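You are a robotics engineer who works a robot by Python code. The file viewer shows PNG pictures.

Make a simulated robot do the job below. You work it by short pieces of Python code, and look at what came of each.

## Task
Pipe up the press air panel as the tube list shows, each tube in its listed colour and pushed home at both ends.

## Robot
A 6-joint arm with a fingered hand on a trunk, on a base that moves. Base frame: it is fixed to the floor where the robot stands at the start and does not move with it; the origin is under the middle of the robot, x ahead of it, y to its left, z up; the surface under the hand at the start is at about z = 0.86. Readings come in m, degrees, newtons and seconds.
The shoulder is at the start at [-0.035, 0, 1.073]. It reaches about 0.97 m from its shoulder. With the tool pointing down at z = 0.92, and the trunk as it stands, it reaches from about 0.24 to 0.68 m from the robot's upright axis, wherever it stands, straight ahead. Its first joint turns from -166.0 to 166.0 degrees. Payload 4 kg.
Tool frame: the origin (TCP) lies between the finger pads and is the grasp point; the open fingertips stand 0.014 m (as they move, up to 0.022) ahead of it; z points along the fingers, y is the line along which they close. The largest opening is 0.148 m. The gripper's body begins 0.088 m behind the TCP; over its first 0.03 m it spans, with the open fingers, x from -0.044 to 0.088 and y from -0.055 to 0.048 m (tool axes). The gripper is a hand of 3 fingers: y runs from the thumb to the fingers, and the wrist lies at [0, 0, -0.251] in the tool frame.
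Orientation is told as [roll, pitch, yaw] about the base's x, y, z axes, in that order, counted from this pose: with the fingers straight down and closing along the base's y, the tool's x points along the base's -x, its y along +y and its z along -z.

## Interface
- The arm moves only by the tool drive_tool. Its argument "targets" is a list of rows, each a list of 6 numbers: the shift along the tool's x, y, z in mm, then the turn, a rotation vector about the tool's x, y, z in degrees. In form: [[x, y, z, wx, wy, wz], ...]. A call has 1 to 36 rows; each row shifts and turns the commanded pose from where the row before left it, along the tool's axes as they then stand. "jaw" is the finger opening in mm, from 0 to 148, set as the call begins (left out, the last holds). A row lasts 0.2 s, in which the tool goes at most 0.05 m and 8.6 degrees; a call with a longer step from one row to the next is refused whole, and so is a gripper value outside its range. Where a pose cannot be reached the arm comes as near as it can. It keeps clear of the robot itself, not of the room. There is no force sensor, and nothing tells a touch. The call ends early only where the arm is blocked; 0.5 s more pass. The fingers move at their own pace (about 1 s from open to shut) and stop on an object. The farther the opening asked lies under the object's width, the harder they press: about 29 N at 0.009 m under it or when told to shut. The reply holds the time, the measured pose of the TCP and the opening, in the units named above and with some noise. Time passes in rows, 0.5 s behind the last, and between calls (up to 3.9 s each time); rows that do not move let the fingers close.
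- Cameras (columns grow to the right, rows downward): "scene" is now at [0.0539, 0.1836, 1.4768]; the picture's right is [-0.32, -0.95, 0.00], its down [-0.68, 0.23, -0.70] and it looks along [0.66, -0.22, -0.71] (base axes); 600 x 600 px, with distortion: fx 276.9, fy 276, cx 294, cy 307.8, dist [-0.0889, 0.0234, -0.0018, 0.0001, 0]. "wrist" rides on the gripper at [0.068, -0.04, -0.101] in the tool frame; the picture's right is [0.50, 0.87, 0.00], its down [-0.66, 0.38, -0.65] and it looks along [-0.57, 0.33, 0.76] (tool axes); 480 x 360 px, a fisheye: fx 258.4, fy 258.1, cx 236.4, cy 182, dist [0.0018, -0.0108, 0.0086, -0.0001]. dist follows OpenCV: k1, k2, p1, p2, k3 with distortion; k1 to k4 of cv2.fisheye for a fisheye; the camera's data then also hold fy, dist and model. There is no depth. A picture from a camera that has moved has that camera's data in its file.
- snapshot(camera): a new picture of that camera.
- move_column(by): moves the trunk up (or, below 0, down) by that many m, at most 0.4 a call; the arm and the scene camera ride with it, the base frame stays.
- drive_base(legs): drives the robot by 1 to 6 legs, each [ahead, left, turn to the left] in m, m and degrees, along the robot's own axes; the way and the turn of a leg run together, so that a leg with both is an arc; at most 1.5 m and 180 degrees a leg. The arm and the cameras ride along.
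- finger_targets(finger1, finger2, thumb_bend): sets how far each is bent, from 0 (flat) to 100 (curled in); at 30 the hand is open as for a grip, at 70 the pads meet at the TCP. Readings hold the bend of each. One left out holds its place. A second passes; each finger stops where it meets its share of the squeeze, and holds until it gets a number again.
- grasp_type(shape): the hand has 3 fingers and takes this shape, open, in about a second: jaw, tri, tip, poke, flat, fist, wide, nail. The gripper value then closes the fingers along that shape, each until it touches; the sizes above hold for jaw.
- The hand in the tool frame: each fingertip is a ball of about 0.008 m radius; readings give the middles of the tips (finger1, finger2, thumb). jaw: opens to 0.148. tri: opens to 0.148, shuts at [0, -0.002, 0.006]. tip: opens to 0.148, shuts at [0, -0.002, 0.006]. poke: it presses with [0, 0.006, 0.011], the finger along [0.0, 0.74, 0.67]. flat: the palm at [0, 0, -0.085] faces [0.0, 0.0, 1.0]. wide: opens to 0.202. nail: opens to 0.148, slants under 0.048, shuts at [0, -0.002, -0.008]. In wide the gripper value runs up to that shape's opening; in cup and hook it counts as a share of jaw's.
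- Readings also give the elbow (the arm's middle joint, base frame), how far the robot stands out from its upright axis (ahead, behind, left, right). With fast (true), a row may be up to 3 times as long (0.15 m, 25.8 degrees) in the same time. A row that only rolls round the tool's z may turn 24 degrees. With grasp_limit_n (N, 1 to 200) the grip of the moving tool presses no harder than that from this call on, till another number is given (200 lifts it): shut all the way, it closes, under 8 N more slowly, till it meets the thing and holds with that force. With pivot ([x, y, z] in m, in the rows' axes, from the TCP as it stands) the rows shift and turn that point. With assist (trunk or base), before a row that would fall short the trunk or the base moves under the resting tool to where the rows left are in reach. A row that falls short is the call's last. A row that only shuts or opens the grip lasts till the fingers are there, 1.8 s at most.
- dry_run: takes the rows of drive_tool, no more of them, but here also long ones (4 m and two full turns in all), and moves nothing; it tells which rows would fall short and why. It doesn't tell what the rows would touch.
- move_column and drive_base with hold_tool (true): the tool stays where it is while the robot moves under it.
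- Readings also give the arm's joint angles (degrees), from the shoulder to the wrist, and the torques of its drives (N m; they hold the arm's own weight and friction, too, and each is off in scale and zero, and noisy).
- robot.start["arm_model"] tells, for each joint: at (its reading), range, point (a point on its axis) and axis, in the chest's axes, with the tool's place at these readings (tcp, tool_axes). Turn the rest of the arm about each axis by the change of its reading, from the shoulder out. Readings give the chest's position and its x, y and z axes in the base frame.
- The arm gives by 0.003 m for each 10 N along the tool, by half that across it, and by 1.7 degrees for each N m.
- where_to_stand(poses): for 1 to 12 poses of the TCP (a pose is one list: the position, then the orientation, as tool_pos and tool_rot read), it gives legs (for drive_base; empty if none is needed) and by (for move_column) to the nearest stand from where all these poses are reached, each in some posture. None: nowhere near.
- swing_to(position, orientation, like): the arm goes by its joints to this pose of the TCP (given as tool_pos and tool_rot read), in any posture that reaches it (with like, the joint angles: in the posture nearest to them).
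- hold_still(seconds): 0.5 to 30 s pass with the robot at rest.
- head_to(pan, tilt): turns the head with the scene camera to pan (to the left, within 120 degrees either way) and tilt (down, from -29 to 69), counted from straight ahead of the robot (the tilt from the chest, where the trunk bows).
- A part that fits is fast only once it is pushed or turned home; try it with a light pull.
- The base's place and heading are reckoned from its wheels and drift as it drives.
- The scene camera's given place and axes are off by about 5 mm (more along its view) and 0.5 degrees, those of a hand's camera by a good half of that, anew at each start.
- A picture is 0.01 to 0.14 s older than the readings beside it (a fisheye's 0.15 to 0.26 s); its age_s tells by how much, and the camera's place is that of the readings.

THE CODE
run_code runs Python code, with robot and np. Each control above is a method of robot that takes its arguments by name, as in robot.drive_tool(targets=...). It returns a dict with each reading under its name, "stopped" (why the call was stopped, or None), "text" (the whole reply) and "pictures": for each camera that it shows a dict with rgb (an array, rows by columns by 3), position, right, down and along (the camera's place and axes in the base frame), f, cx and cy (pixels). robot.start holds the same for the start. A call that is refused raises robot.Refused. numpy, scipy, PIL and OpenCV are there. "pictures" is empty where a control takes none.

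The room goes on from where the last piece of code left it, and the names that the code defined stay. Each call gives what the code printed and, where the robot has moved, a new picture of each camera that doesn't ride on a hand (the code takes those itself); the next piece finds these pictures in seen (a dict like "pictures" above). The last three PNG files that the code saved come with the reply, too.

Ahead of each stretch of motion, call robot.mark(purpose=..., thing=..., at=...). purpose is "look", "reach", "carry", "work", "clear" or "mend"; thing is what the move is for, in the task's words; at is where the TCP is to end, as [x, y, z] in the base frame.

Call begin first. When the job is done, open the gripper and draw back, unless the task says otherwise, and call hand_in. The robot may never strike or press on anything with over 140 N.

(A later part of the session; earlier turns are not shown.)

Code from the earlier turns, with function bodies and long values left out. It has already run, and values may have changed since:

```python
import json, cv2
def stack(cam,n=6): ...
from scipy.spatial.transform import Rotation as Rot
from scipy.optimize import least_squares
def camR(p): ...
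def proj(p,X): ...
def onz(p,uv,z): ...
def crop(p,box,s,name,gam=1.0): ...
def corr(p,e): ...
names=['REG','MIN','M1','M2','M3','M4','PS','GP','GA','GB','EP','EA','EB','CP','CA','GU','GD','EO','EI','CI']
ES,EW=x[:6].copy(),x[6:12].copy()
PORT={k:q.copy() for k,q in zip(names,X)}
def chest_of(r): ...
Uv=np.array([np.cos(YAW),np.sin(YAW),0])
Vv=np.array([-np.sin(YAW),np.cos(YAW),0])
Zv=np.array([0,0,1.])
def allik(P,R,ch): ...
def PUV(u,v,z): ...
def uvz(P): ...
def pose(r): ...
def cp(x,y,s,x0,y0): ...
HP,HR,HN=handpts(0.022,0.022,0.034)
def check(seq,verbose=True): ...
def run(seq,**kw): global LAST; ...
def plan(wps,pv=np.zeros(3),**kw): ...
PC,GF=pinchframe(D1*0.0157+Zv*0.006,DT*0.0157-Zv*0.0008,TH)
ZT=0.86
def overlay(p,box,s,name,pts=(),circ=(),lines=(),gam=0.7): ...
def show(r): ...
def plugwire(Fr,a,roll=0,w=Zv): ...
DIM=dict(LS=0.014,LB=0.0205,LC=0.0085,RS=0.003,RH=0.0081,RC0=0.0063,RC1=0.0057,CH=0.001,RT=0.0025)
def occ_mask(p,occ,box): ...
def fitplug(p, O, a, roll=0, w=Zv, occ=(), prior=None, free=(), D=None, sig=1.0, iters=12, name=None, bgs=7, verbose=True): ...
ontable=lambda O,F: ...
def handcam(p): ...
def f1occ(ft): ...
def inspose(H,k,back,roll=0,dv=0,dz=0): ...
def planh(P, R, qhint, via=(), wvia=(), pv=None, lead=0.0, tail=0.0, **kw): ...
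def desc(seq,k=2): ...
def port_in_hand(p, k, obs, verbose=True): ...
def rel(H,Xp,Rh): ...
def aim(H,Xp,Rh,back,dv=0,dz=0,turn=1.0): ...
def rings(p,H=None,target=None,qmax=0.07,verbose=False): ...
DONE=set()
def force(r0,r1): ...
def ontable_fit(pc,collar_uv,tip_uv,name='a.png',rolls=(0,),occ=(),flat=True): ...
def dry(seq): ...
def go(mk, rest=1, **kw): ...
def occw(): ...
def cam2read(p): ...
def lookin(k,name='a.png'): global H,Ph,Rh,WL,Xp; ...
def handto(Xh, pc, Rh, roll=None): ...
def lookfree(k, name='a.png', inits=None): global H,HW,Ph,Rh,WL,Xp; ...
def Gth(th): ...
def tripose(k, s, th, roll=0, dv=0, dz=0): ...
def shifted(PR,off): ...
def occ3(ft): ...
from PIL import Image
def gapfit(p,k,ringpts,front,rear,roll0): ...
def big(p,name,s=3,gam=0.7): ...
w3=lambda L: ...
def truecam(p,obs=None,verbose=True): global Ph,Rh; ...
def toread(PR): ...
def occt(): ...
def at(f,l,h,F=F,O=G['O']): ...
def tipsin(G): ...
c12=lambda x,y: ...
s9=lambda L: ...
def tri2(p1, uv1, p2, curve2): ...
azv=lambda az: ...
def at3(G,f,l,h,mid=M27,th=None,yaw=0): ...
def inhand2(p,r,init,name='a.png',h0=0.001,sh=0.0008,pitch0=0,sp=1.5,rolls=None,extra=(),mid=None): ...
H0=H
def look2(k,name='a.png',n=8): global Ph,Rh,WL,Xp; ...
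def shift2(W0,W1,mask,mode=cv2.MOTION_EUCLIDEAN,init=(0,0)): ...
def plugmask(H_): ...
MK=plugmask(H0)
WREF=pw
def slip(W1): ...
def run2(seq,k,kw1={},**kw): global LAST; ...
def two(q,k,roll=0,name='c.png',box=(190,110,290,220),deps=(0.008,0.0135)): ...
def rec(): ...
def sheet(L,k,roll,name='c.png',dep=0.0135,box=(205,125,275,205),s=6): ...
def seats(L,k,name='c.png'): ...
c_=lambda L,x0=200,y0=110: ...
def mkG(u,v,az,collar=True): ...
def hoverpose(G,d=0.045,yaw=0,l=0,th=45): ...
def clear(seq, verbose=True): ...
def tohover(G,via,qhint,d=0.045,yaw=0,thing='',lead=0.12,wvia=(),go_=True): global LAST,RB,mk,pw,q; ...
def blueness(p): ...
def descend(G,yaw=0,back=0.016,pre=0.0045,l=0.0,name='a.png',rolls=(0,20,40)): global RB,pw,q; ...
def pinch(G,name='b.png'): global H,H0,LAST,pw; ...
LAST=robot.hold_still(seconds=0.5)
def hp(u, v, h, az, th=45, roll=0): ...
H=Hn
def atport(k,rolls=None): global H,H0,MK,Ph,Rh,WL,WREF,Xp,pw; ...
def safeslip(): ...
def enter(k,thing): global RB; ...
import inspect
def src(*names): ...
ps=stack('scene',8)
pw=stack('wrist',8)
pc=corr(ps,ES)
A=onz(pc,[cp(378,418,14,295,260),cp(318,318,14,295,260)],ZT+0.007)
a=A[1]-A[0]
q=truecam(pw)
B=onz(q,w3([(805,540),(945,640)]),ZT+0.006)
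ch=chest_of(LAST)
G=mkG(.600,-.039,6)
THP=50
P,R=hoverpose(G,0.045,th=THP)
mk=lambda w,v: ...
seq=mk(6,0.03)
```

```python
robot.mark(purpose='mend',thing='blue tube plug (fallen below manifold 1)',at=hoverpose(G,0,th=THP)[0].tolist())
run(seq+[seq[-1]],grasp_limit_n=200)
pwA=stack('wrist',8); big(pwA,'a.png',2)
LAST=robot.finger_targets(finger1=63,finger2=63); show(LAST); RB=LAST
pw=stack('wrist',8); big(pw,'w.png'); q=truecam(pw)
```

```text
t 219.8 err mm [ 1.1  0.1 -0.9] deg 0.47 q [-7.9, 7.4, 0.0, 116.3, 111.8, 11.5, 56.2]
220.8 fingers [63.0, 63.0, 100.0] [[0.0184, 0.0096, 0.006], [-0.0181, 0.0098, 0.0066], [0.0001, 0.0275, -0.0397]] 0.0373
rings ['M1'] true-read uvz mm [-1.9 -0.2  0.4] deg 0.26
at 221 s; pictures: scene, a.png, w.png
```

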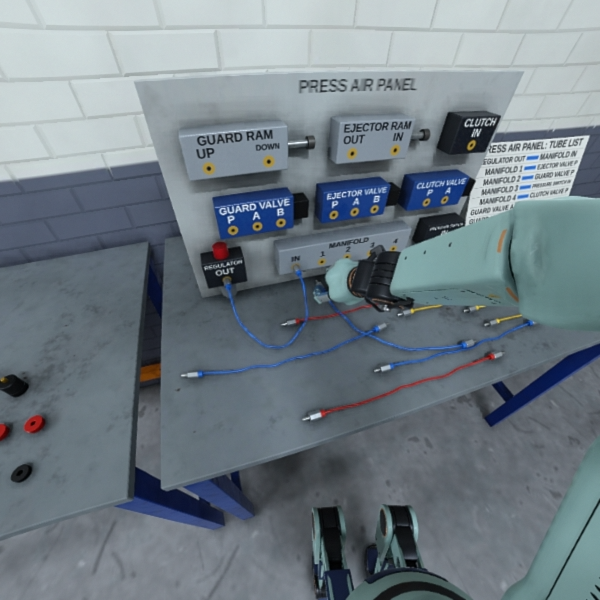

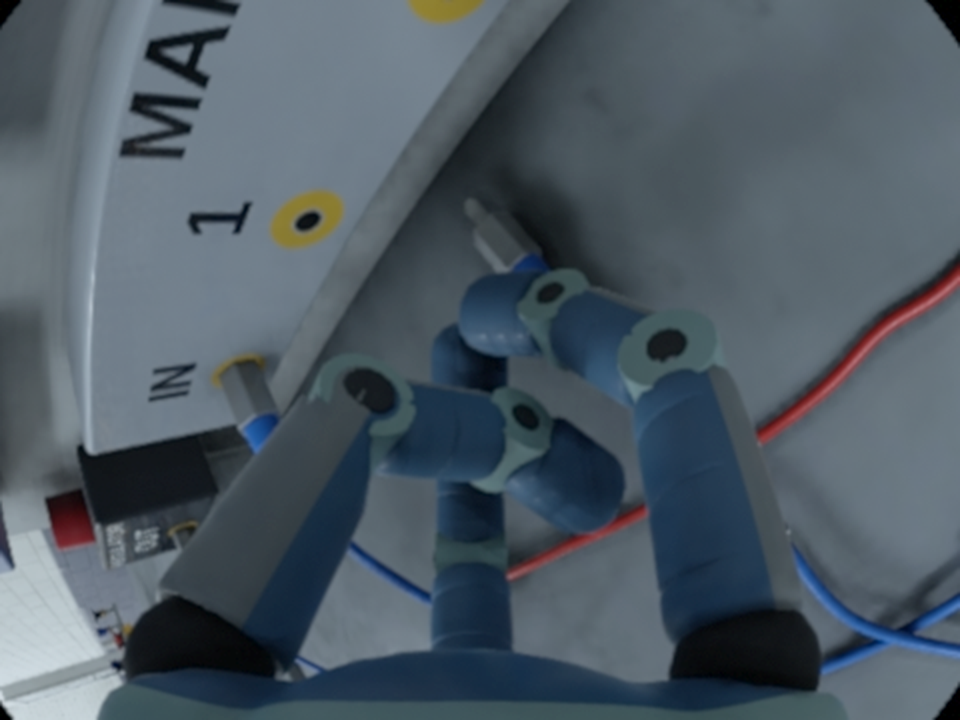

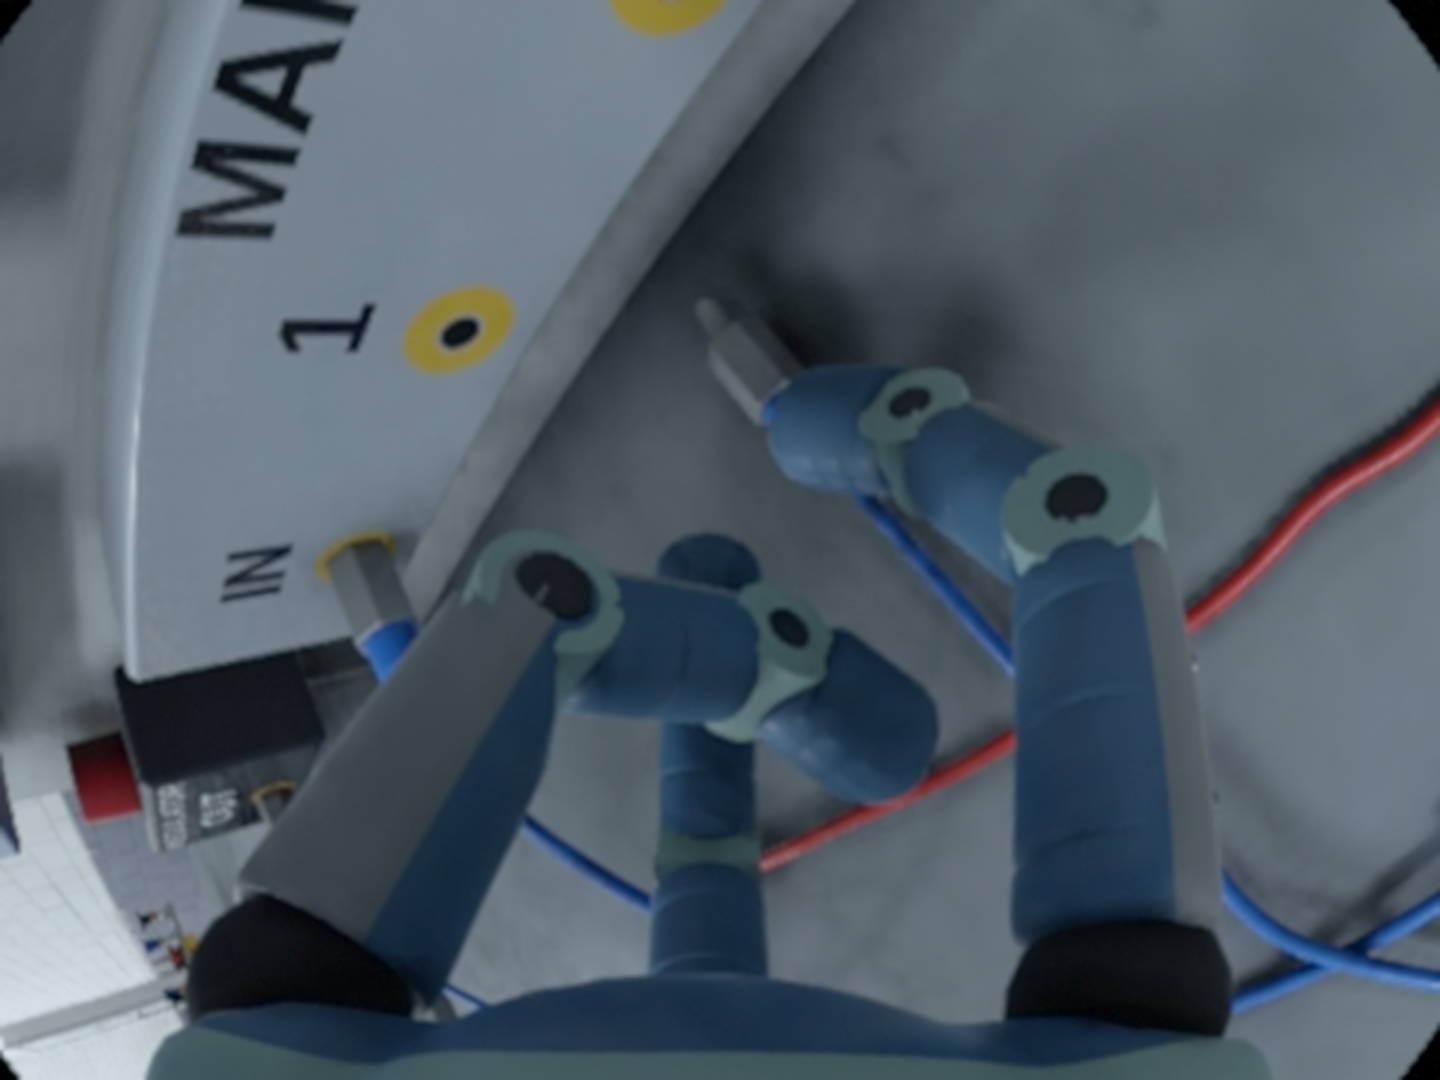

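```python
G=ontable_fit(q,w3([(790,412)])[0],w3([(703,305)])[0],occ=occt(),rolls=(0,20,40)); t=tipsin(G)
for th in (47,50,52):
  for yaw in (-4,0,4,8):
    P,R=hoverpose(G,0,yaw=yaw,th=th); print(th,yaw,allik(P,R,chest_of(LAST)),round(clear([(P,R)],False)*1000,1))
```

```text
len 0.0368 O uvz [ 0.6244 -0.04    0.8683] az 4.5 init az 3.0 roll 23 rms 1.5
tips in plug frame (fwd,left,up) [[-44.9, -16.6, 32.0], [-45.7, 19.8, 31.3]] hand yaw vs plug 1.7
47 -4 [array([ -11.,   14.,  110.,  -50.,   -4., -136.]), array([-11.,  14., 110., 130.,   4.,  44.])] 7.7
47 0 [array([ -10.,   14.,  110.,  -76.,   -8., -114.]), array([-10.,  14., 110., 104.,   8.,  66.])] 7.7
47 4 [array([  -8.,   14.,  109.,  -86.,  -12., -108.]), array([ -8.,  14., 109.,  94.,  12.,  72.])] 7.6
47 8 [array([ -6.,  15., 108.,  88.,  16.,  75.]), array([  -6.,   15.,  108.,  -92.,  -16., -105.])] 7.5
50 -4 [array([ -11.,   13.,  112.,  -25.,   -9., -161.]), array([-11.,  13., 112., 155.,   9.,  19.])] 10.8
50 0 [array([  -9.,   14.,  112.,  -50.,  -11., -140.]), array([ -9.,  14., 112., 130.,  11.,  40.])] 10.8
50 4 [array([  -8.,   14.,  111.,  -65.,  -14., -128.]), array([ -8.,  14., 111., 115.,  14.,  52.])] 10.7
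50 8 [array([  -6.,   15.,  110.,  -76.,  -18., -121.]), array([ -6.,  15., 110., 104.,  18.,  59.])] 10.6
52 -4 [array([ -11.,   14.,  114.,  -19.,  -12., -167.]), array([-11.,  14., 114., 161.,  12.,  13.])] 12.9
52 0 [array([  -9.,   14.,  113.,  -40.,  -14., -150.]), array([ -9.,  14., 113., 140.,  14.,  30.])] 12.9
52 4 [array([  -7.,   14.,  113.,  -56.,  -16., -138.]), array([ -7.,  14., 113., 124.,  16.,  42.])] 12.8
52 8 [array([  -6.,   15.,  112.,  -67.,  -19., -130.]), array([ -6.,  15., 112., 113.,  19.,  50.])] 12.7
at 221 s; pictures: a.png
```

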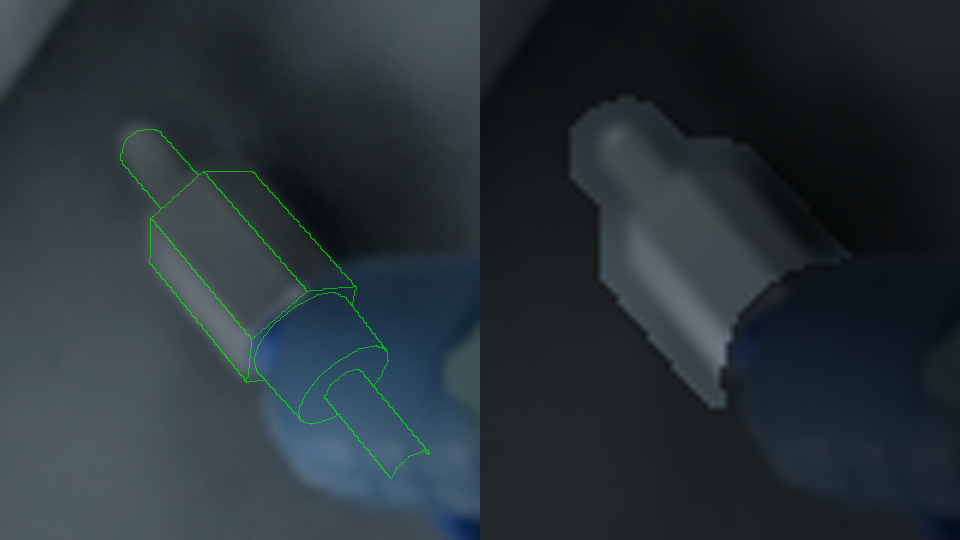

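```python
def descend(G,yaw=0,back=0.0155,pre=0.003,l=0.0,name='a.png',rolls=(0,20,40),th=45):
    global pw,q,RB
    ft=np.array(LAST['fingertips']); mid=(ft[0]+ft[1])/2; mid[0]=0; mid[2]=0.006
    T=lambda h,f=0: at3(G,-back+f,l,h,mid=mid,th=th,yaw=yaw)
    seq=plan([T(0.020,-0.002),T(0.012)],mid,w=6,v=0.016,ramp=1)+[T(0.007),T(0.008-pre)]
    if clear(seq)<0.003: raise RuntimeError('too near the panel')
    if not dry(seq): raise RuntimeError('dry')
    run(seq+[seq[-1]]*2); f=force(RB,LAST); print('bench force',f)
    pw=stack('wrist',8); q=truecam(pw)
    G=ontable_fit(q,proj(q,G['O']-G['a']*0.028)[0],proj(q,G['O']+G['a']*0.014)[0],occ=occt(),rolls=rolls,name=name); t=tipsin(G)
    return G,t,f
G,t,f=descend(G,yaw=0.5,th=47,rolls=(20,))
```

```text
panel clearance mm 7.4 (3, 'f21')
t 222.9 err mm [0.2 0.1 2.5] deg 0.32 q [-9.2, 14.1, 0.0, 109.9, 105.6, 8.5, 64.0]
bench force [-2.6  0.5 -8.4]
rings [] true-read uvz mm [-1.7 -1.2  0.9] deg 0.19
len 0.042 O uvz [ 0.6249 -0.0397  0.8684] az 5.2 init az 4.4 roll 23 rms 2.7
tips in plug frame (fwd,left,up) [[-15.8, -19.2, 0.8], [-16.8, 16.9, -0.2]] hand yaw vs plug -0.3
at 223 s; pictures: scene, a.png
```

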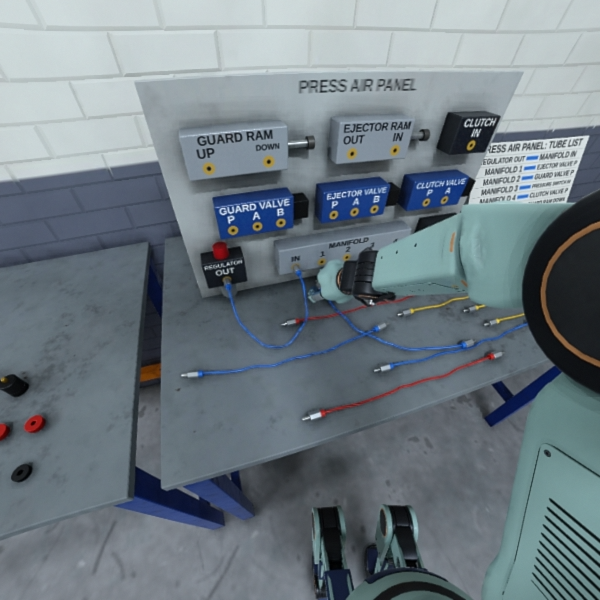

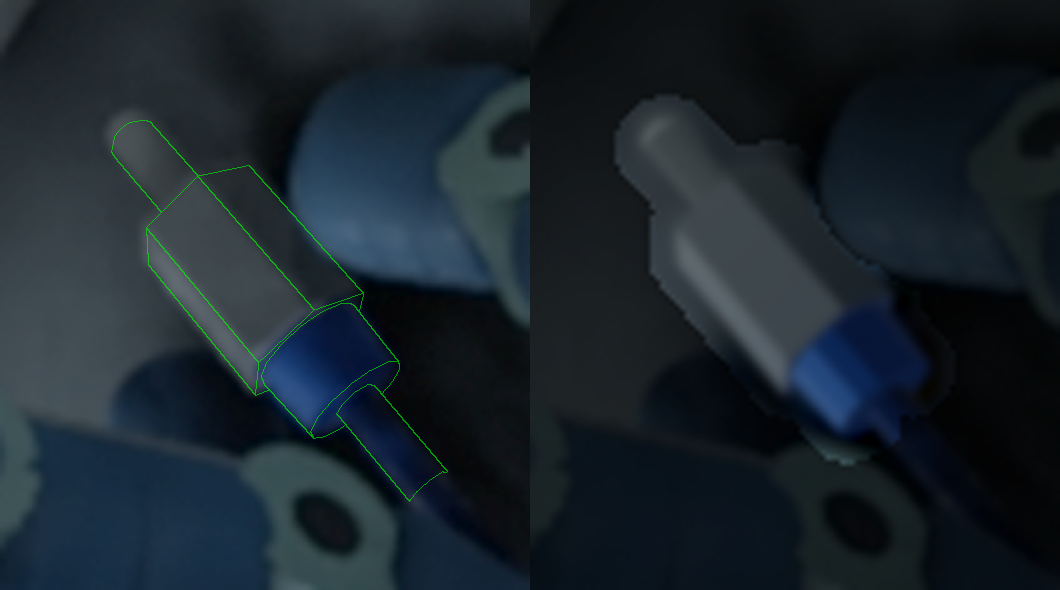

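```python
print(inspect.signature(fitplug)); 
for fr in (('LS',),('LS','LB','LC'),('LS','LB','LC','RS','RH')):
    f=fitplug(q,G['O'],G['a'],G['roll'],prior=ontable,occ=occt(),name='a.png',free=fr,verbose=True,bgs=7); print({k:round(v*1000,2) for k,v in f['D'].items()},uvz(f['O']))
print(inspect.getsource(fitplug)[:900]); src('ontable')
```

```text
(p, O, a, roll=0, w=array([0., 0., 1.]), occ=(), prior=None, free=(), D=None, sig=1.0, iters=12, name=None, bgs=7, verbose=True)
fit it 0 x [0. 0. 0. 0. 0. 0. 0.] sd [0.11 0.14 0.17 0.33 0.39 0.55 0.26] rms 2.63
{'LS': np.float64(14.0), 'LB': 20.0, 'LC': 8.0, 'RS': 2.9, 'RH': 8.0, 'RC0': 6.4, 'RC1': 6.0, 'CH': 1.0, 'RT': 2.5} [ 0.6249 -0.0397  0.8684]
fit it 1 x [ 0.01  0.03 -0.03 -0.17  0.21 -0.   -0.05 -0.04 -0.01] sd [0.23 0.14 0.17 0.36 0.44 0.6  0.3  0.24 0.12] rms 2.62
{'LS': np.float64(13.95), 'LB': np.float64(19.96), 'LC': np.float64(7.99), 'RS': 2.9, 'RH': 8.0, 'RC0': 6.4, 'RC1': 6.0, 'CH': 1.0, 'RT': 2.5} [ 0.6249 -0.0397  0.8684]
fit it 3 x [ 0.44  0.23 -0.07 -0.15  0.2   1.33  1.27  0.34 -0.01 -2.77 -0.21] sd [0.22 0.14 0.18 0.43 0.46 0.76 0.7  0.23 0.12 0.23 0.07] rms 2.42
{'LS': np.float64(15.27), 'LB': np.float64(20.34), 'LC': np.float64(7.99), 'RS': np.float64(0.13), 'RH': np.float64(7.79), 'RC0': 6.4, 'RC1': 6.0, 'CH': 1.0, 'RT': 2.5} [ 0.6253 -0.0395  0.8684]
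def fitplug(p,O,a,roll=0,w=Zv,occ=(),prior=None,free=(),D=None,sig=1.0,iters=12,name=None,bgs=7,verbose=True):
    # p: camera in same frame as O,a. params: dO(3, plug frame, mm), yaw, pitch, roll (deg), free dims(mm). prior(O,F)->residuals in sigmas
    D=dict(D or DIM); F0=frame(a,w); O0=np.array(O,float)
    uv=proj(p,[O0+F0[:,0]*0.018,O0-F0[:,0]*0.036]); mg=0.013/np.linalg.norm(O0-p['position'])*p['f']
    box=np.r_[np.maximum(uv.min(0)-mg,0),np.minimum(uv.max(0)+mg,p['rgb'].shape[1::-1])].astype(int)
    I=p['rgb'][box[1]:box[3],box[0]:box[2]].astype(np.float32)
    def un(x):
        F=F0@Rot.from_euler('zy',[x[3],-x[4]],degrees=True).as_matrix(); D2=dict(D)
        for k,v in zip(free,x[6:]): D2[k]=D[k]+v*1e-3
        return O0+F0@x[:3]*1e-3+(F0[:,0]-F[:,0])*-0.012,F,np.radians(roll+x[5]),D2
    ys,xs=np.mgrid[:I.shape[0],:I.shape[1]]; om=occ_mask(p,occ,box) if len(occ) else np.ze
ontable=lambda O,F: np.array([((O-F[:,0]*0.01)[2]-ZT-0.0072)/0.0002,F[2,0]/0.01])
at 223 s; pictures: a.png
```

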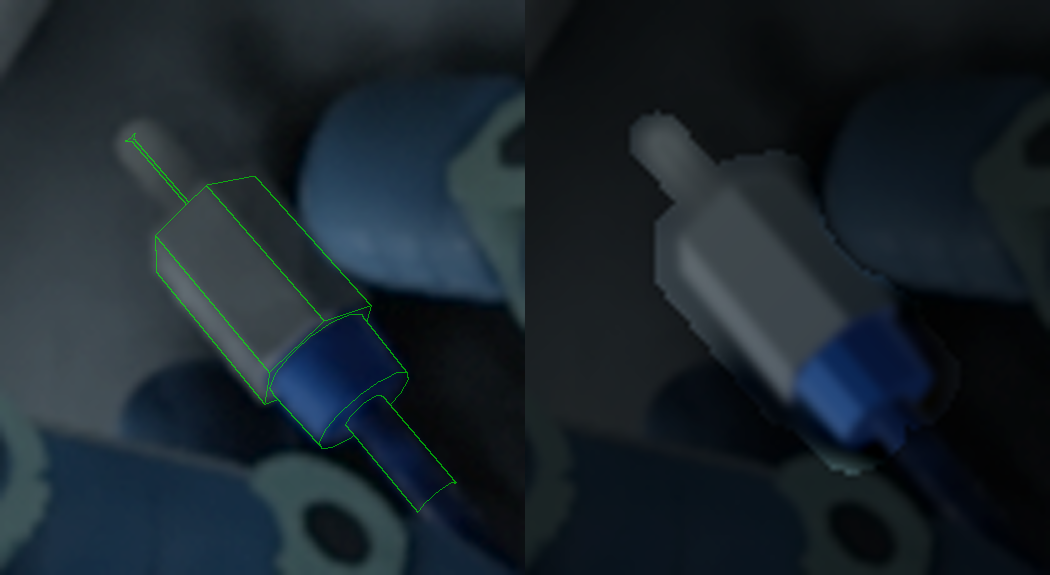

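```python
pinch(G)
```

```text
223.8 fingers [67.0, 66.0, 100.0] [[0.0133, 0.0042, 0.0062], [-0.0139, 0.0059, 0.0056], [0.0002, 0.0277, -0.0373]] 0.0366
224.8 fingers [68.0, 67.0, 100.0] [[0.0127, 0.0018, 0.0061], [-0.0143, 0.0019, 0.0064], [-0.0005, 0.0282, -0.0396]] 0.0392
pinch in plug frame mm [-15.   -0.1   1.8] yaw,pitch [-3.2  3.1] roll 16 tip(G) [33.5 -0.7  4. ] rms 3.02
at 225 s; pictures: scene, b.png
```

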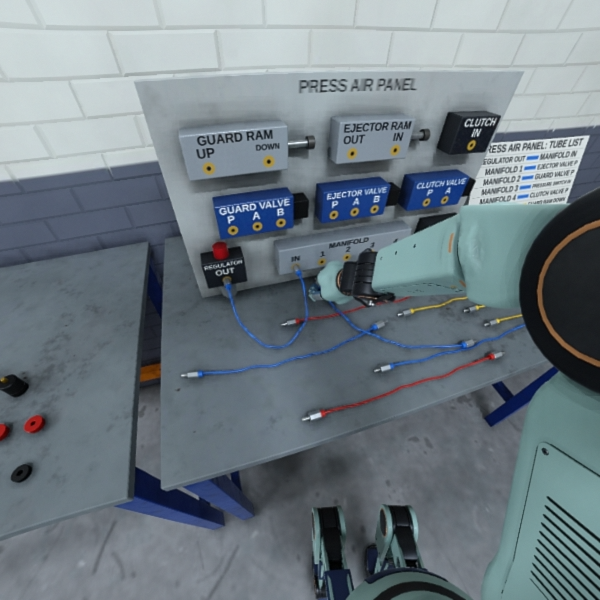

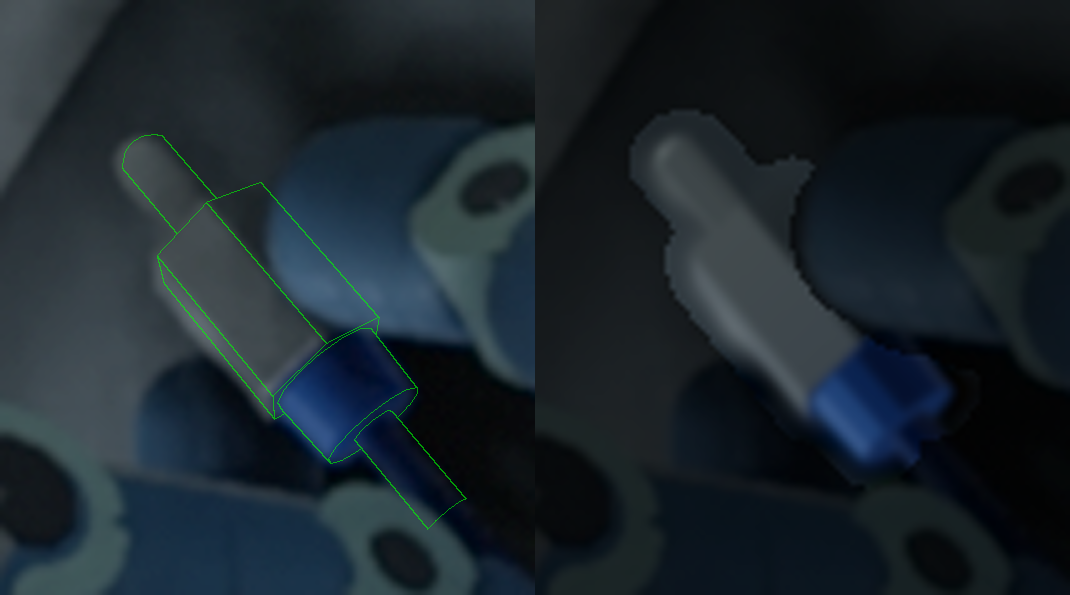

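```python
def inhand3(p,r,init,name='b.png',h0=0.0012,sh=0.0015,pitch0=1.5,sp=3,yaw0=0,sy=2,rolls=None,extra=(),mid=None,verbose=True):
    ft=np.array(r['fingertips']); mid=(ft[0]+ft[1])/2 if mid is None else mid; q=handcam(p)
    def prior(O,F):
        d=F.T@(mid-O); return 3*np.array([d[1]/0.0007,(d[2]-h0)/sh,(np.degrees(F[:,0]@GF[:,2])-pitch0)/sp,(np.degrees(F[:,0]@GF[:,1])-yaw0)/sy])
    fs=[fitplug(q,init['O'],init['a'],ro,w=GF[:,2],occ=f1occ(ft)+list(extra),prior=prior,verbose=False,iters=8,bgs=10) for ro in (rolls or (init['roll'],))]
    f=min(fs,key=lambda f:f['rms']); f=fitplug(q,f['O'],f['a'],f['roll'],w=GF[:,2],occ=f1occ(ft)+list(extra),prior=prior,name=name,verbose=False,bgs=10)
    f['tip']=f['O']+f['a']*DIM['LS']; g=GF.T@f['a']
    if verbose: print('pinch in plug frame mm',(f['F'].T@(mid-f['O'])*1000).round(1),'yaw,pitch',np.degrees([np.arctan2(g[1],g[0]),np.arcsin(g[2])]).round(1),'roll',round(f['roll']%60),'tip(G)',(GF.T@(f['tip']-PC)*1000).round(1),'rms',round(f['rms'],2))
    return f
H=inhand3(pw,LAST,H,pitch0=-1,rolls=(16,25))
K='M1'; ROLL=20
P,R=inspose(H,K,0.014,ROLL); P0,R0_=pose(LAST); X0=P0+R0_@PC
mk=lambda w,v: planh(P,R,np.array([-5,8,115,62,21,120.]),via=[X0-Uv*0.008+Zv*0.008,X0-Uv*0.032+Zv*0.022],lead=0.3,w=w,v=v)
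seq=mk(6,0.022); desc(seq,1); check(seq); clear(seq); print([ (uvz(P_+R_@H['tip'])[[0,2]]-[0,ZT]).round(3).tolist() for P_,R_ in seq])
```

```text
pinch in plug frame mm [-14.8  -0.    1.2] yaw,pitch [-1.   2.1] roll 20 tip(G) [33.3  0.4  4.1] rms 3.27
[ 0.608 -0.041  0.872] az 5 el 2 roll 0
[ 0.596 -0.041  0.88 ] az 5 el 2 roll 1
[ 0.582 -0.041  0.887] az 4 el 2 roll 7
[ 0.577 -0.041  0.9  ] az 3 el 1 roll 12
[ 0.574 -0.042  0.92 ] az 2 el 0 roll 17
[ 0.573 -0.042  0.936] az 2 el -1 roll 19
[ 0.573 -0.042  0.941] az 2 el -2 roll 20
[ 0.573 -0.042  0.941] az 2 el -2 roll 20
rows 7 ok True ikerr 0.0 qend [ -2.   6. 109.  65.  28. 119.] min [ -9.   6. 109.  65.   9.  64.] max [ -2.  14. 114. 106.  28. 119.] step [ 2.  2.  2. 10.  5. 14.] zmin 0.8624 umax 0.6165
panel clearance mm 11.3 (0, 'f21')
[[0.641, 0.016], [0.629, 0.024], [0.615, 0.031], [0.61, 0.043], [0.607, 0.063], [0.606, 0.078], [0.606, 0.083]]
at 225 s; pictures: b.png
```

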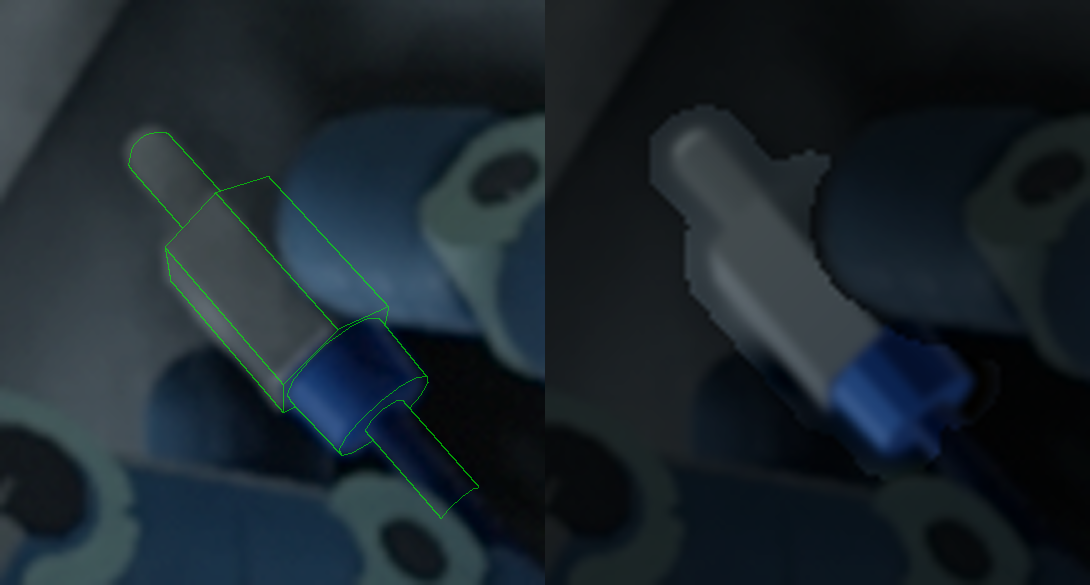

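```python
robot.mark(purpose='carry',thing='blue tube, first end to manifold 1',at=P.tolist())
go(mk,rest=2)
pw=WL=stack('wrist',12); ps=stack('scene',12)
crop(pw,(190,100,300,210),9,'w.png',0.6)
uv=proj(corr(ps,ES),PORT[K])[0].round().astype(int); crop(ps,(uv[0]-25,uv[1]-20,uv[0]+35,uv[1]+30),14,'a.png',0.8)
H=inhand3(pw,LAST,H,rolls=(10,25)); o=rings(pw,H,K); Xp,Rh,Ph=port_in_hand(pw,K,o); e=rel(H,Xp,Rh); show(LAST)
```

```text
rows 6 ok True ikerr 0.0 qend [ -2.   6. 109.  65.  28. 119.] min [ -9.   6. 109.  65.   9.  64.] max [ -2.  14. 114. 106.  28. 119.] step [ 2.  2.  3. 12.  6. 16.] zmin 0.8644 umax 0.6143
t 226.5 err mm [-0.4 -0.3 -0.9] deg 0.48 q [-1.7, 5.7, 0.0, 108.8, 64.5, 27.8, 119.5]
pinch in plug frame mm [-15.2   0.    1.1] yaw,pitch [-0.8  3.2] roll 18 tip(G) [33.7  0.4  4.7] rms 3.56
  M1 [-3.2  0.1] q 0.037 r 9.58 True
rings ['M1', 'M2', 'GA', 'GB'] cam shift uvz mm [ 0.1  3.5 -0.4] res px [-0.11 -0.07  0.05  0.07  0.13 -0.18 -0.06  0.19]
tip-port uvz mm [-14.9   0.4  -0.2] yaw,pitch [-0.6  1. ]
226.5 fingers [68.0, 67.0, 100.0] [[0.0127, 0.0018, 0.0061], [-0.0143, 0.0019, 0.0064], [-0.0005, 0.0282, -0.0396]] 0.0391
at 227 s; pictures: scene, w.png, a.png, b.png
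```

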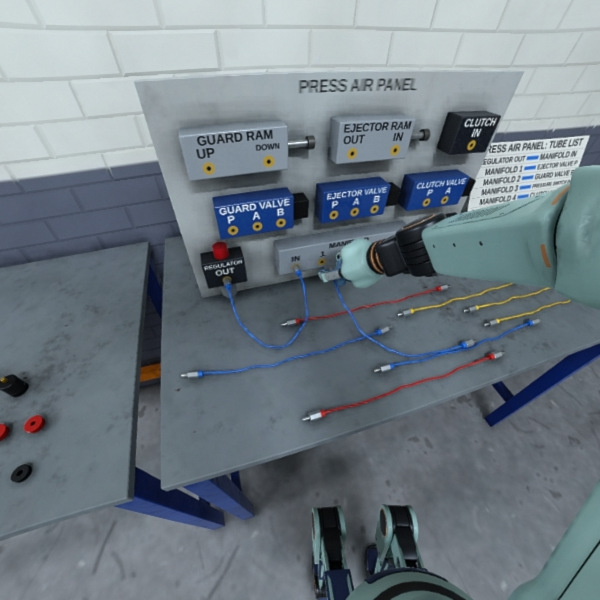

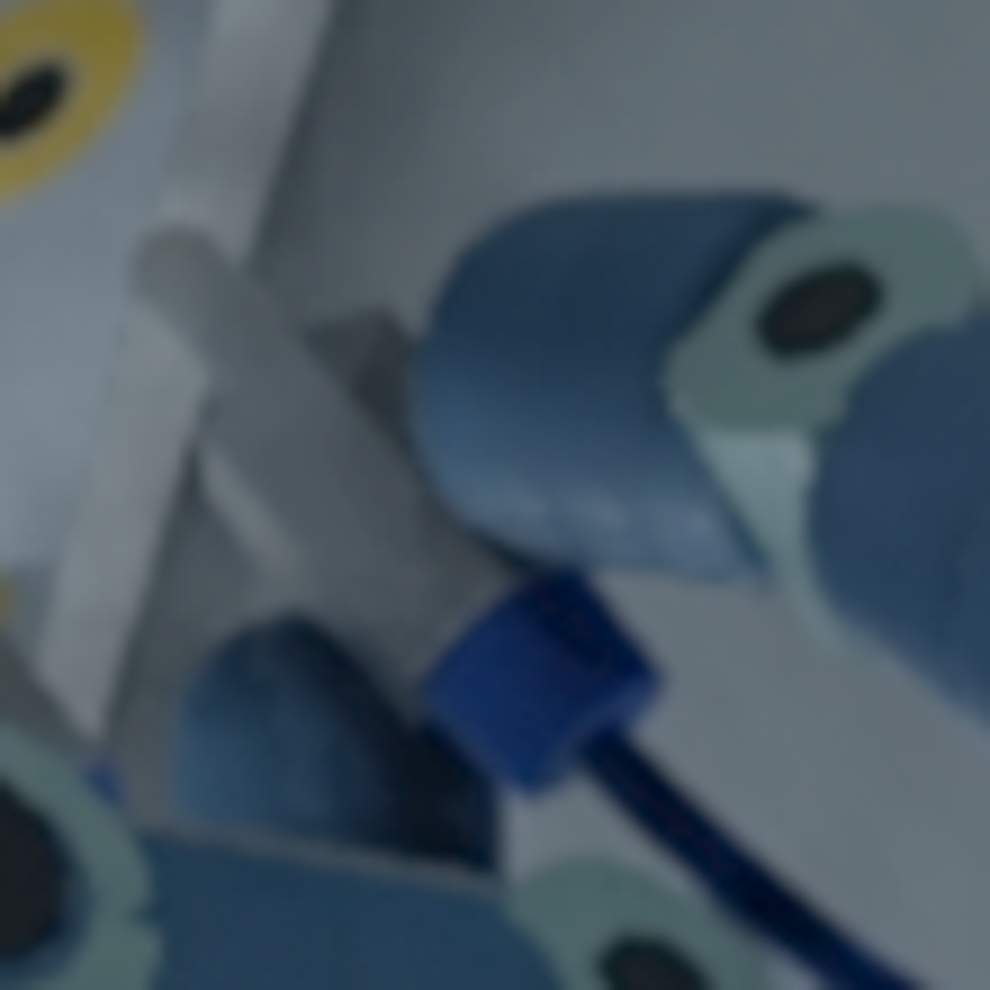

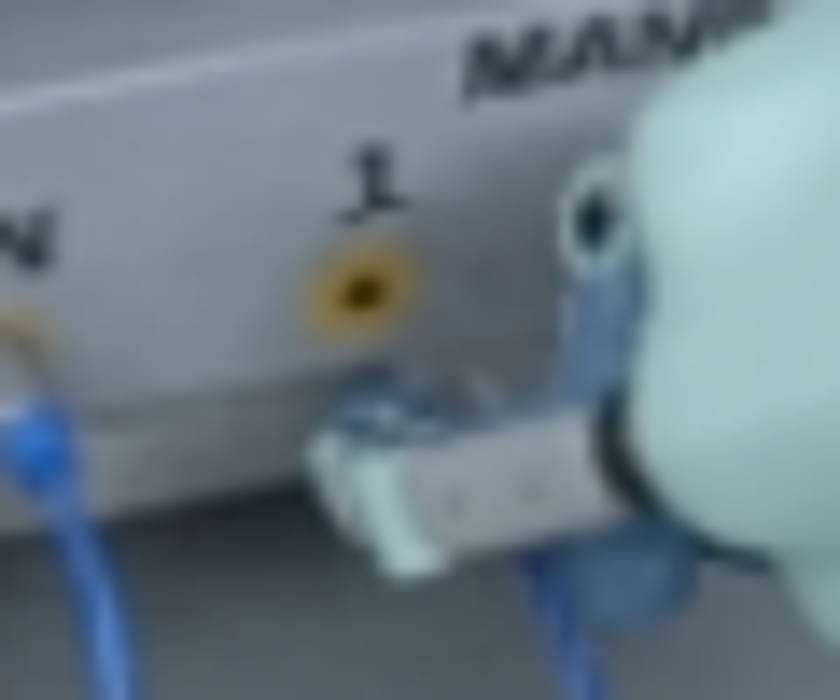

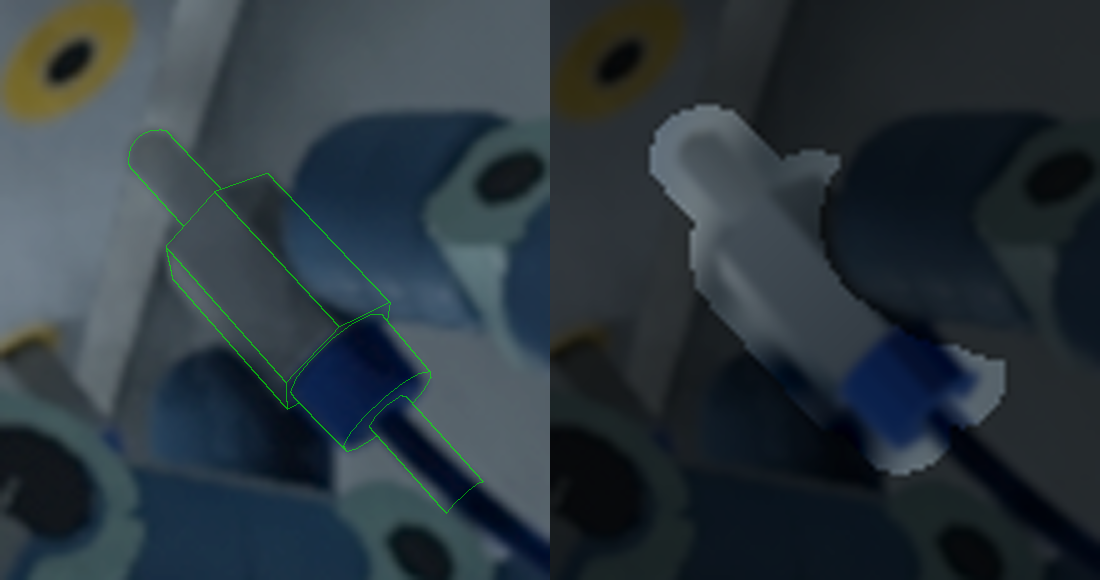

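```python
from scipy.ndimage import map_coordinates
def handmask(p,H_):
    ft=np.array(LAST['fingertips']); hq=handcam(p); sp=[(H_['tip']-H_['a']*s,0.0052 if s<0.009 else 0.0105) for s in np.arange(0.001,0.046,0.002)]+f1occ(ft)
    for j in (0,4,8):
        for i in range(3):
            for f in np.linspace(0,1,6): sp.append((HP[j+i]*(1-f)+HP[j+i+1]*f,0.0135))
    return occ_mask(hq,sp,[0,0,480,360])
def samp(I,uv): return np.stack([map_coordinates(I[...,c],[uv[:,1],uv[:,0]],order=1,mode='nearest') for c in range(I.shape[2])],1)
def setref(p,k):
    # reference view: true camera from the rings, patches round every free port
    global REF
    hq=handcam(p); q=dict(p); q['position']=Ph+Rh@hq['position']; q['right'],q['down'],q['along']=camR(hq)@Rh.T
    m=handmask(p,H); I=cv2.GaussianBlur(p['rgb'].astype(np.float32),(0,0),0.7); pats=[]
    g=np.array([(a,b) for a in np.arange(-13,13.1,0.6) for b in np.arange(-13,13.1,0.6) if a*a+b*b<13**2])
    for j in names:
        if j in DONE or (PORT[j]-q['position'])@q['along']<0.03: continue
        X=PORT[j]+(g[:,:1]*Vv+g[:,1:]*Zv)*1e-3; uv=proj(q,X); ok=(uv[:,0]>6)&(uv[:,0]<473)&(uv[:,1]>6)&(uv[:,1]<353)&(np.hypot(uv[:,0]-238,uv[:,1]-182)<268)
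        if ok.sum()<600: continue
        ok&=samp(m[...,None].astype(np.float32),uv)[:,0]<0.01
        T=samp(I,uv)
        if ok.sum()<600 or np.ptp((T[:,0]-T[:,2])[ok])<25: continue
        area=abs(np.linalg.det(np.linalg.lstsq(np.c_[g,np.ones(len(g))],uv,rcond=None)[0][:2]))*0.36
        if area<0.04: continue
        pats.append((j,X[ok],T[ok],g[ok],np.sqrt(min(area,1))))
    REF=dict(pats=pats,X=Ph+Rh@Xp,true=(Ph.copy(),Rh.copy()),read=pose(LAST),mask=m,k=k); print('patches',[(a[0],len(a[1])) for a in pats])
def track(p,verbose=True):
    global Ph,Rh,Xp
    P0,R0_=REF['read']; Pt,Rt=REF['true']; P1,R1=pose(LAST); M=Rt@R0_.T; Pp=Pt+M@(P1-P0); Rp=M@R1; hq=handcam(p)
    I=cv2.GaussianBlur(p['rgb'].astype(np.float32),(0,0),0.7); mf=REF['mask'][...,None].astype(np.float32)
    def cam(x):
        R=Rot.from_rotvec(x[3:]*1e-2).as_matrix()@Rp; P=Pp+x[:3]*1e-3; q=dict(p); q['position']=P+R@hq['position']; q['right'],q['down'],q['along']=camR(hq)@R.T; return q,P,R
    x=np.zeros(6)
    for it in range(2):
        q=cam(x)[0]; use=[]
        for j,X,T,g,w in REF['pats']:
            uv=proj(q,X); ok=(uv[:,0]>5)&(uv[:,0]<474)&(uv[:,1]>5)&(uv[:,1]<354)&(np.hypot(uv[:,0]-238,uv[:,1]-182)<270)&(samp(mf,uv)[:,0]<0.01)
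            if ok.sum()>350:
                B=np.c_[np.ones(ok.sum()),g[ok]/10]; A=[np.linalg.qr(np.c_[T[ok][:,c:c+1]*B,B])[0] for c in range(3)]; use.append((j,X[ok],A,w))
        def res(x):
            q=cam(x)[0]; r=[]
            for j,X,A,w in use:
                Y=samp(I,proj(q,X)); r+=[(Y[:,c]-A[c]@(A[c].T@Y[:,c]))*w/9 for c in range(3)]
            return np.r_[np.concatenate(r) if r else [],x[:3]/0.5,x[3:]/0.2]
        x=least_squares(res,x,diff_step=None,x_scale=1,jac=lambda x:np.stack([(res(x+d)-res(x-d))/0.1 for d in np.eye(6)*0.05],1),max_nfev=15).x
    q,Ph,Rh=cam(x); Xp=Rh.T@(REF['X']-Ph)
    if verbose: print('track',[u[0] for u in use],'corr mm',uvz(x[:3]).round(2),'deg',np.degrees(x[3:]*1e-2).round(2))
    return q
def held(p):
    # plug in the hand now, from its shift in the picture
    cc,M=shift2(WREF,p,MK); hq=handcam(p); out=[]
    for s in (0.0,0.028):
        X=H0['O']-H0['a']*s; uv=proj(hq,X)[0]; d=M@np.r_[uv,1]-uv; ry=X-hq['position']; n=np.cross(ry,H0['a']); n/=np.linalg.norm(n); n*=np.sign(n@GF[:,1])
        J=np.c_[(proj(hq,X+H0['a']*1e-3)[0]-uv),(proj(hq,X+n*1e-3)[0]-uv)]; out.append(np.linalg.solve(J,d))
    O=H0['O']+(H0['a']*out[0][0]+n*out[0][1])*1e-3; a=H0['a']+n*(out[0][1]-out[1][1])/28; a/=np.linalg.norm(a)
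    return dict(O=O,a=a,roll=H0['roll'],tip=O+a*DIM['LS']),np.array(out),cc
ELOG=[]
def see(tag='',n=8,name='a.png'):
    global WL,HN_
    WL=stack('wrist',n); track(WL,False)
    try: HN_,s,cc=held(WL)
    except Exception as ex: HN_,s,cc=H0,np.full((2,2),np.nan),0
    eh=uvz(Rh@(H0['tip']-Xp))*1000; e=uvz(Rh@(HN_['tip']-Xp))*1000; f=force(RB,LAST)
    print(tag,'hand',eh.round(1),'tip',e.round(1),'shift fwd',s[:,0].round(1),'side',s[:,1].round(1),'cc',round(cc,3),'F',f)
    overlay(handcam(WL),(190,105,290,200),6,name,lines=plugwire(HN_['O'],HN_['a'],HN_['roll'],GF[:,2])[:0]+[[Xp+Rh.T@(r_*(np.cos(t)*Vv+np.sin(t)*Zv)) for t in np.linspace(0,6.283,30)] for r_ in (0.0095,)],gam=0.55)
    ELOG.append((tag,WL,LAST,eh,e,s,f,np.array(Image.open(name)))); return eh,e,s,cc,f
def strip(n,name='a.png',cols=3):
    ims=[l[-1] for l in ELOG[-n:]]; ims+= [np.zeros_like(ims[0])]*(-len(ims)%cols if len(ims)>cols else 0)
    Image.fromarray(np.concatenate([np.concatenate(ims[i:i+cols],1) for i in range(0,len(ims),cols)],0)).save(name)
H0=H; WREF=pw; MK=plugmask(H0); RB=LAST; setref(pw,K)
import time; t0=time.time(); see('ref'); print(time.time()-t0)
```

```text
patches [('M1', 1472), ('M2', 810), ('GA', 1472), ('GB', 1472)]
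ref hand [-14.9   0.4  -0.2] tip [-14.9   0.4  -0.2] shift fwd [-0. -0.] side [-0.  0.] cc 1.0 F [0. 0. 0.]
5.562133073806763
at 227 s; pictures: a.png
```

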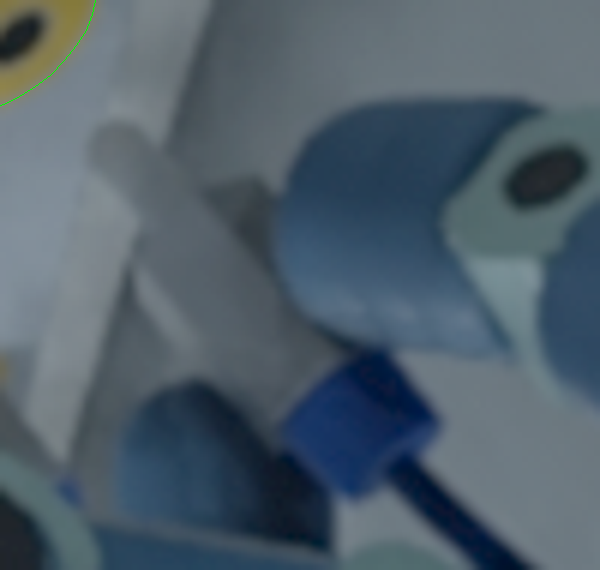

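```python
robot.mark(purpose='work',thing='blue tube into manifold 1',at=aim(H,Xp,Rh,-0.008)[0].tolist())
seq=[aim(H,Xp,Rh,0.008,turn=0.6),aim(H,Xp,Rh,0.002)]
run(seq+[seq[-1]]*1); RB=LAST; r=see('-2')
overlay(handcam(WL),(185,100,245,160),16,'b.png',lines=plugwire(H['O'],H['a'],H['roll'],GF[:,2])+[[Xp+Rh.T@(r_*(np.cos(t)*Vv+np.sin(t)*Zv)) for t in np.linspace(0,6.283,30)] for r_ in (0.0095,0.0031)],gam=0.55)
```

```text
t 227.4 err mm [-0.2  0.2  0.8] deg 0.49 q [-2.1, 7.6, 0.0, 105.5, 61.3, 28.7, 123.0]
-2 hand [-1.9  0.7 -0.4] tip [-2.1  0.5 -0.6] shift fwd [-0.2 -0.2] side [-0.1  0.2] cc 0.925 F [0. 0. 0.]
at 227 s; pictures: scene, a.png, b.png
```

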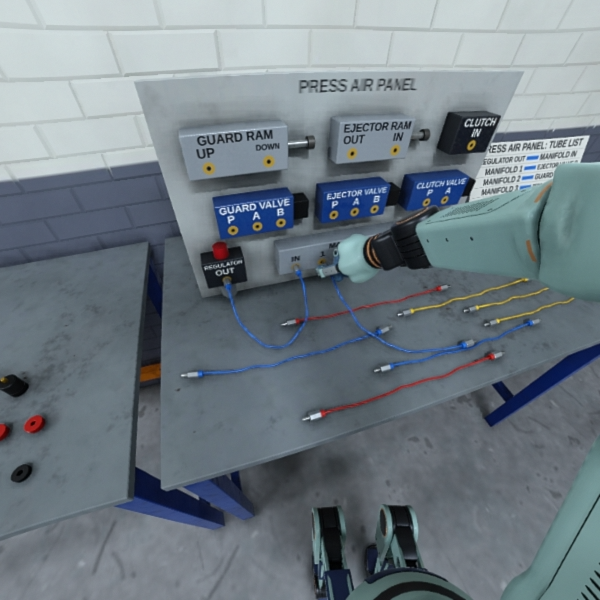

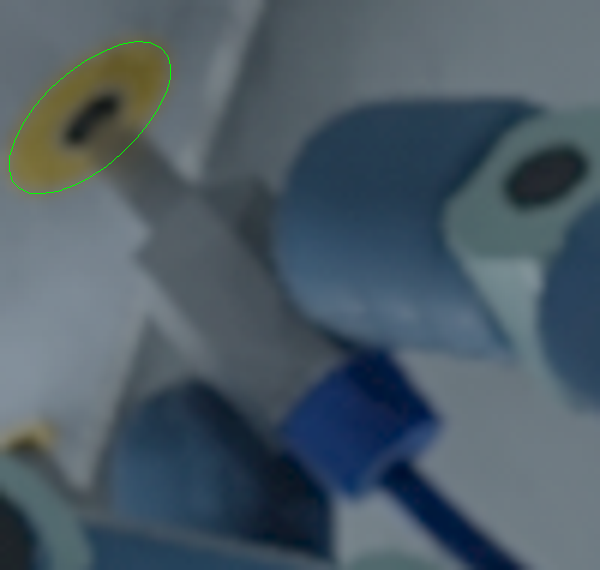

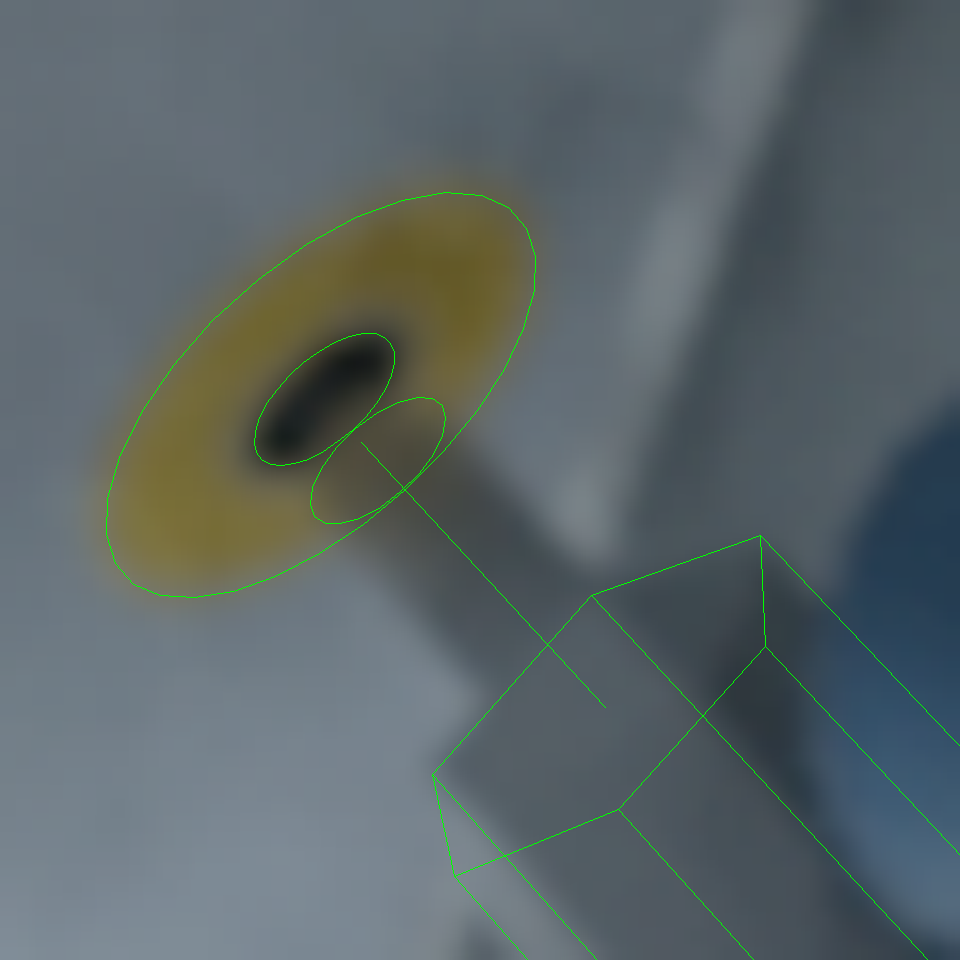

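```python
def stepto(dep,dv=0,dz=0,n=2,rest=1,Hx=None):
    P0,R0_=pose(LAST); P,R=aim(Hx or H0,Xp,Rh,-dep*1e-3,dv=dv*1e-3,dz=dz*1e-3,turn=0); d=P-P0; du=Uv*(d@Uv)
    seq=[(P0+(d-du)*min(1,i*1.0)+du*i/n,R) for i in range(1,n+1)]; run(seq+[seq[-1]]*rest)
def zoom(name='b.png'):
    overlay(handcam(WL),(185,100,245,160),10,name,lines=[[Xp+Rh.T@(r_*(np.cos(t)*Vv+np.sin(t)*Zv)) for t in np.linspace(0,6.283,30)] for r_ in (0.0095,0.0031)],gam=0.55)
stepto(1.5); r=see('1.5'); zoom()
```

```text
t 228.2 err mm [0.6 1.5 0.1] deg 0.1 q [-2.0, 8.1, 0.0, 104.8, 60.8, 28.9, 123.5]
1.5 hand [1.7 0.  0.4] tip [ 1.  -0.   0.3] shift fwd [-0.6 -0.5] side [-0.1  0. ] cc 0.885 F [1.3 0.  0.2]
at 228 s; pictures: scene, a.png, b.png
```

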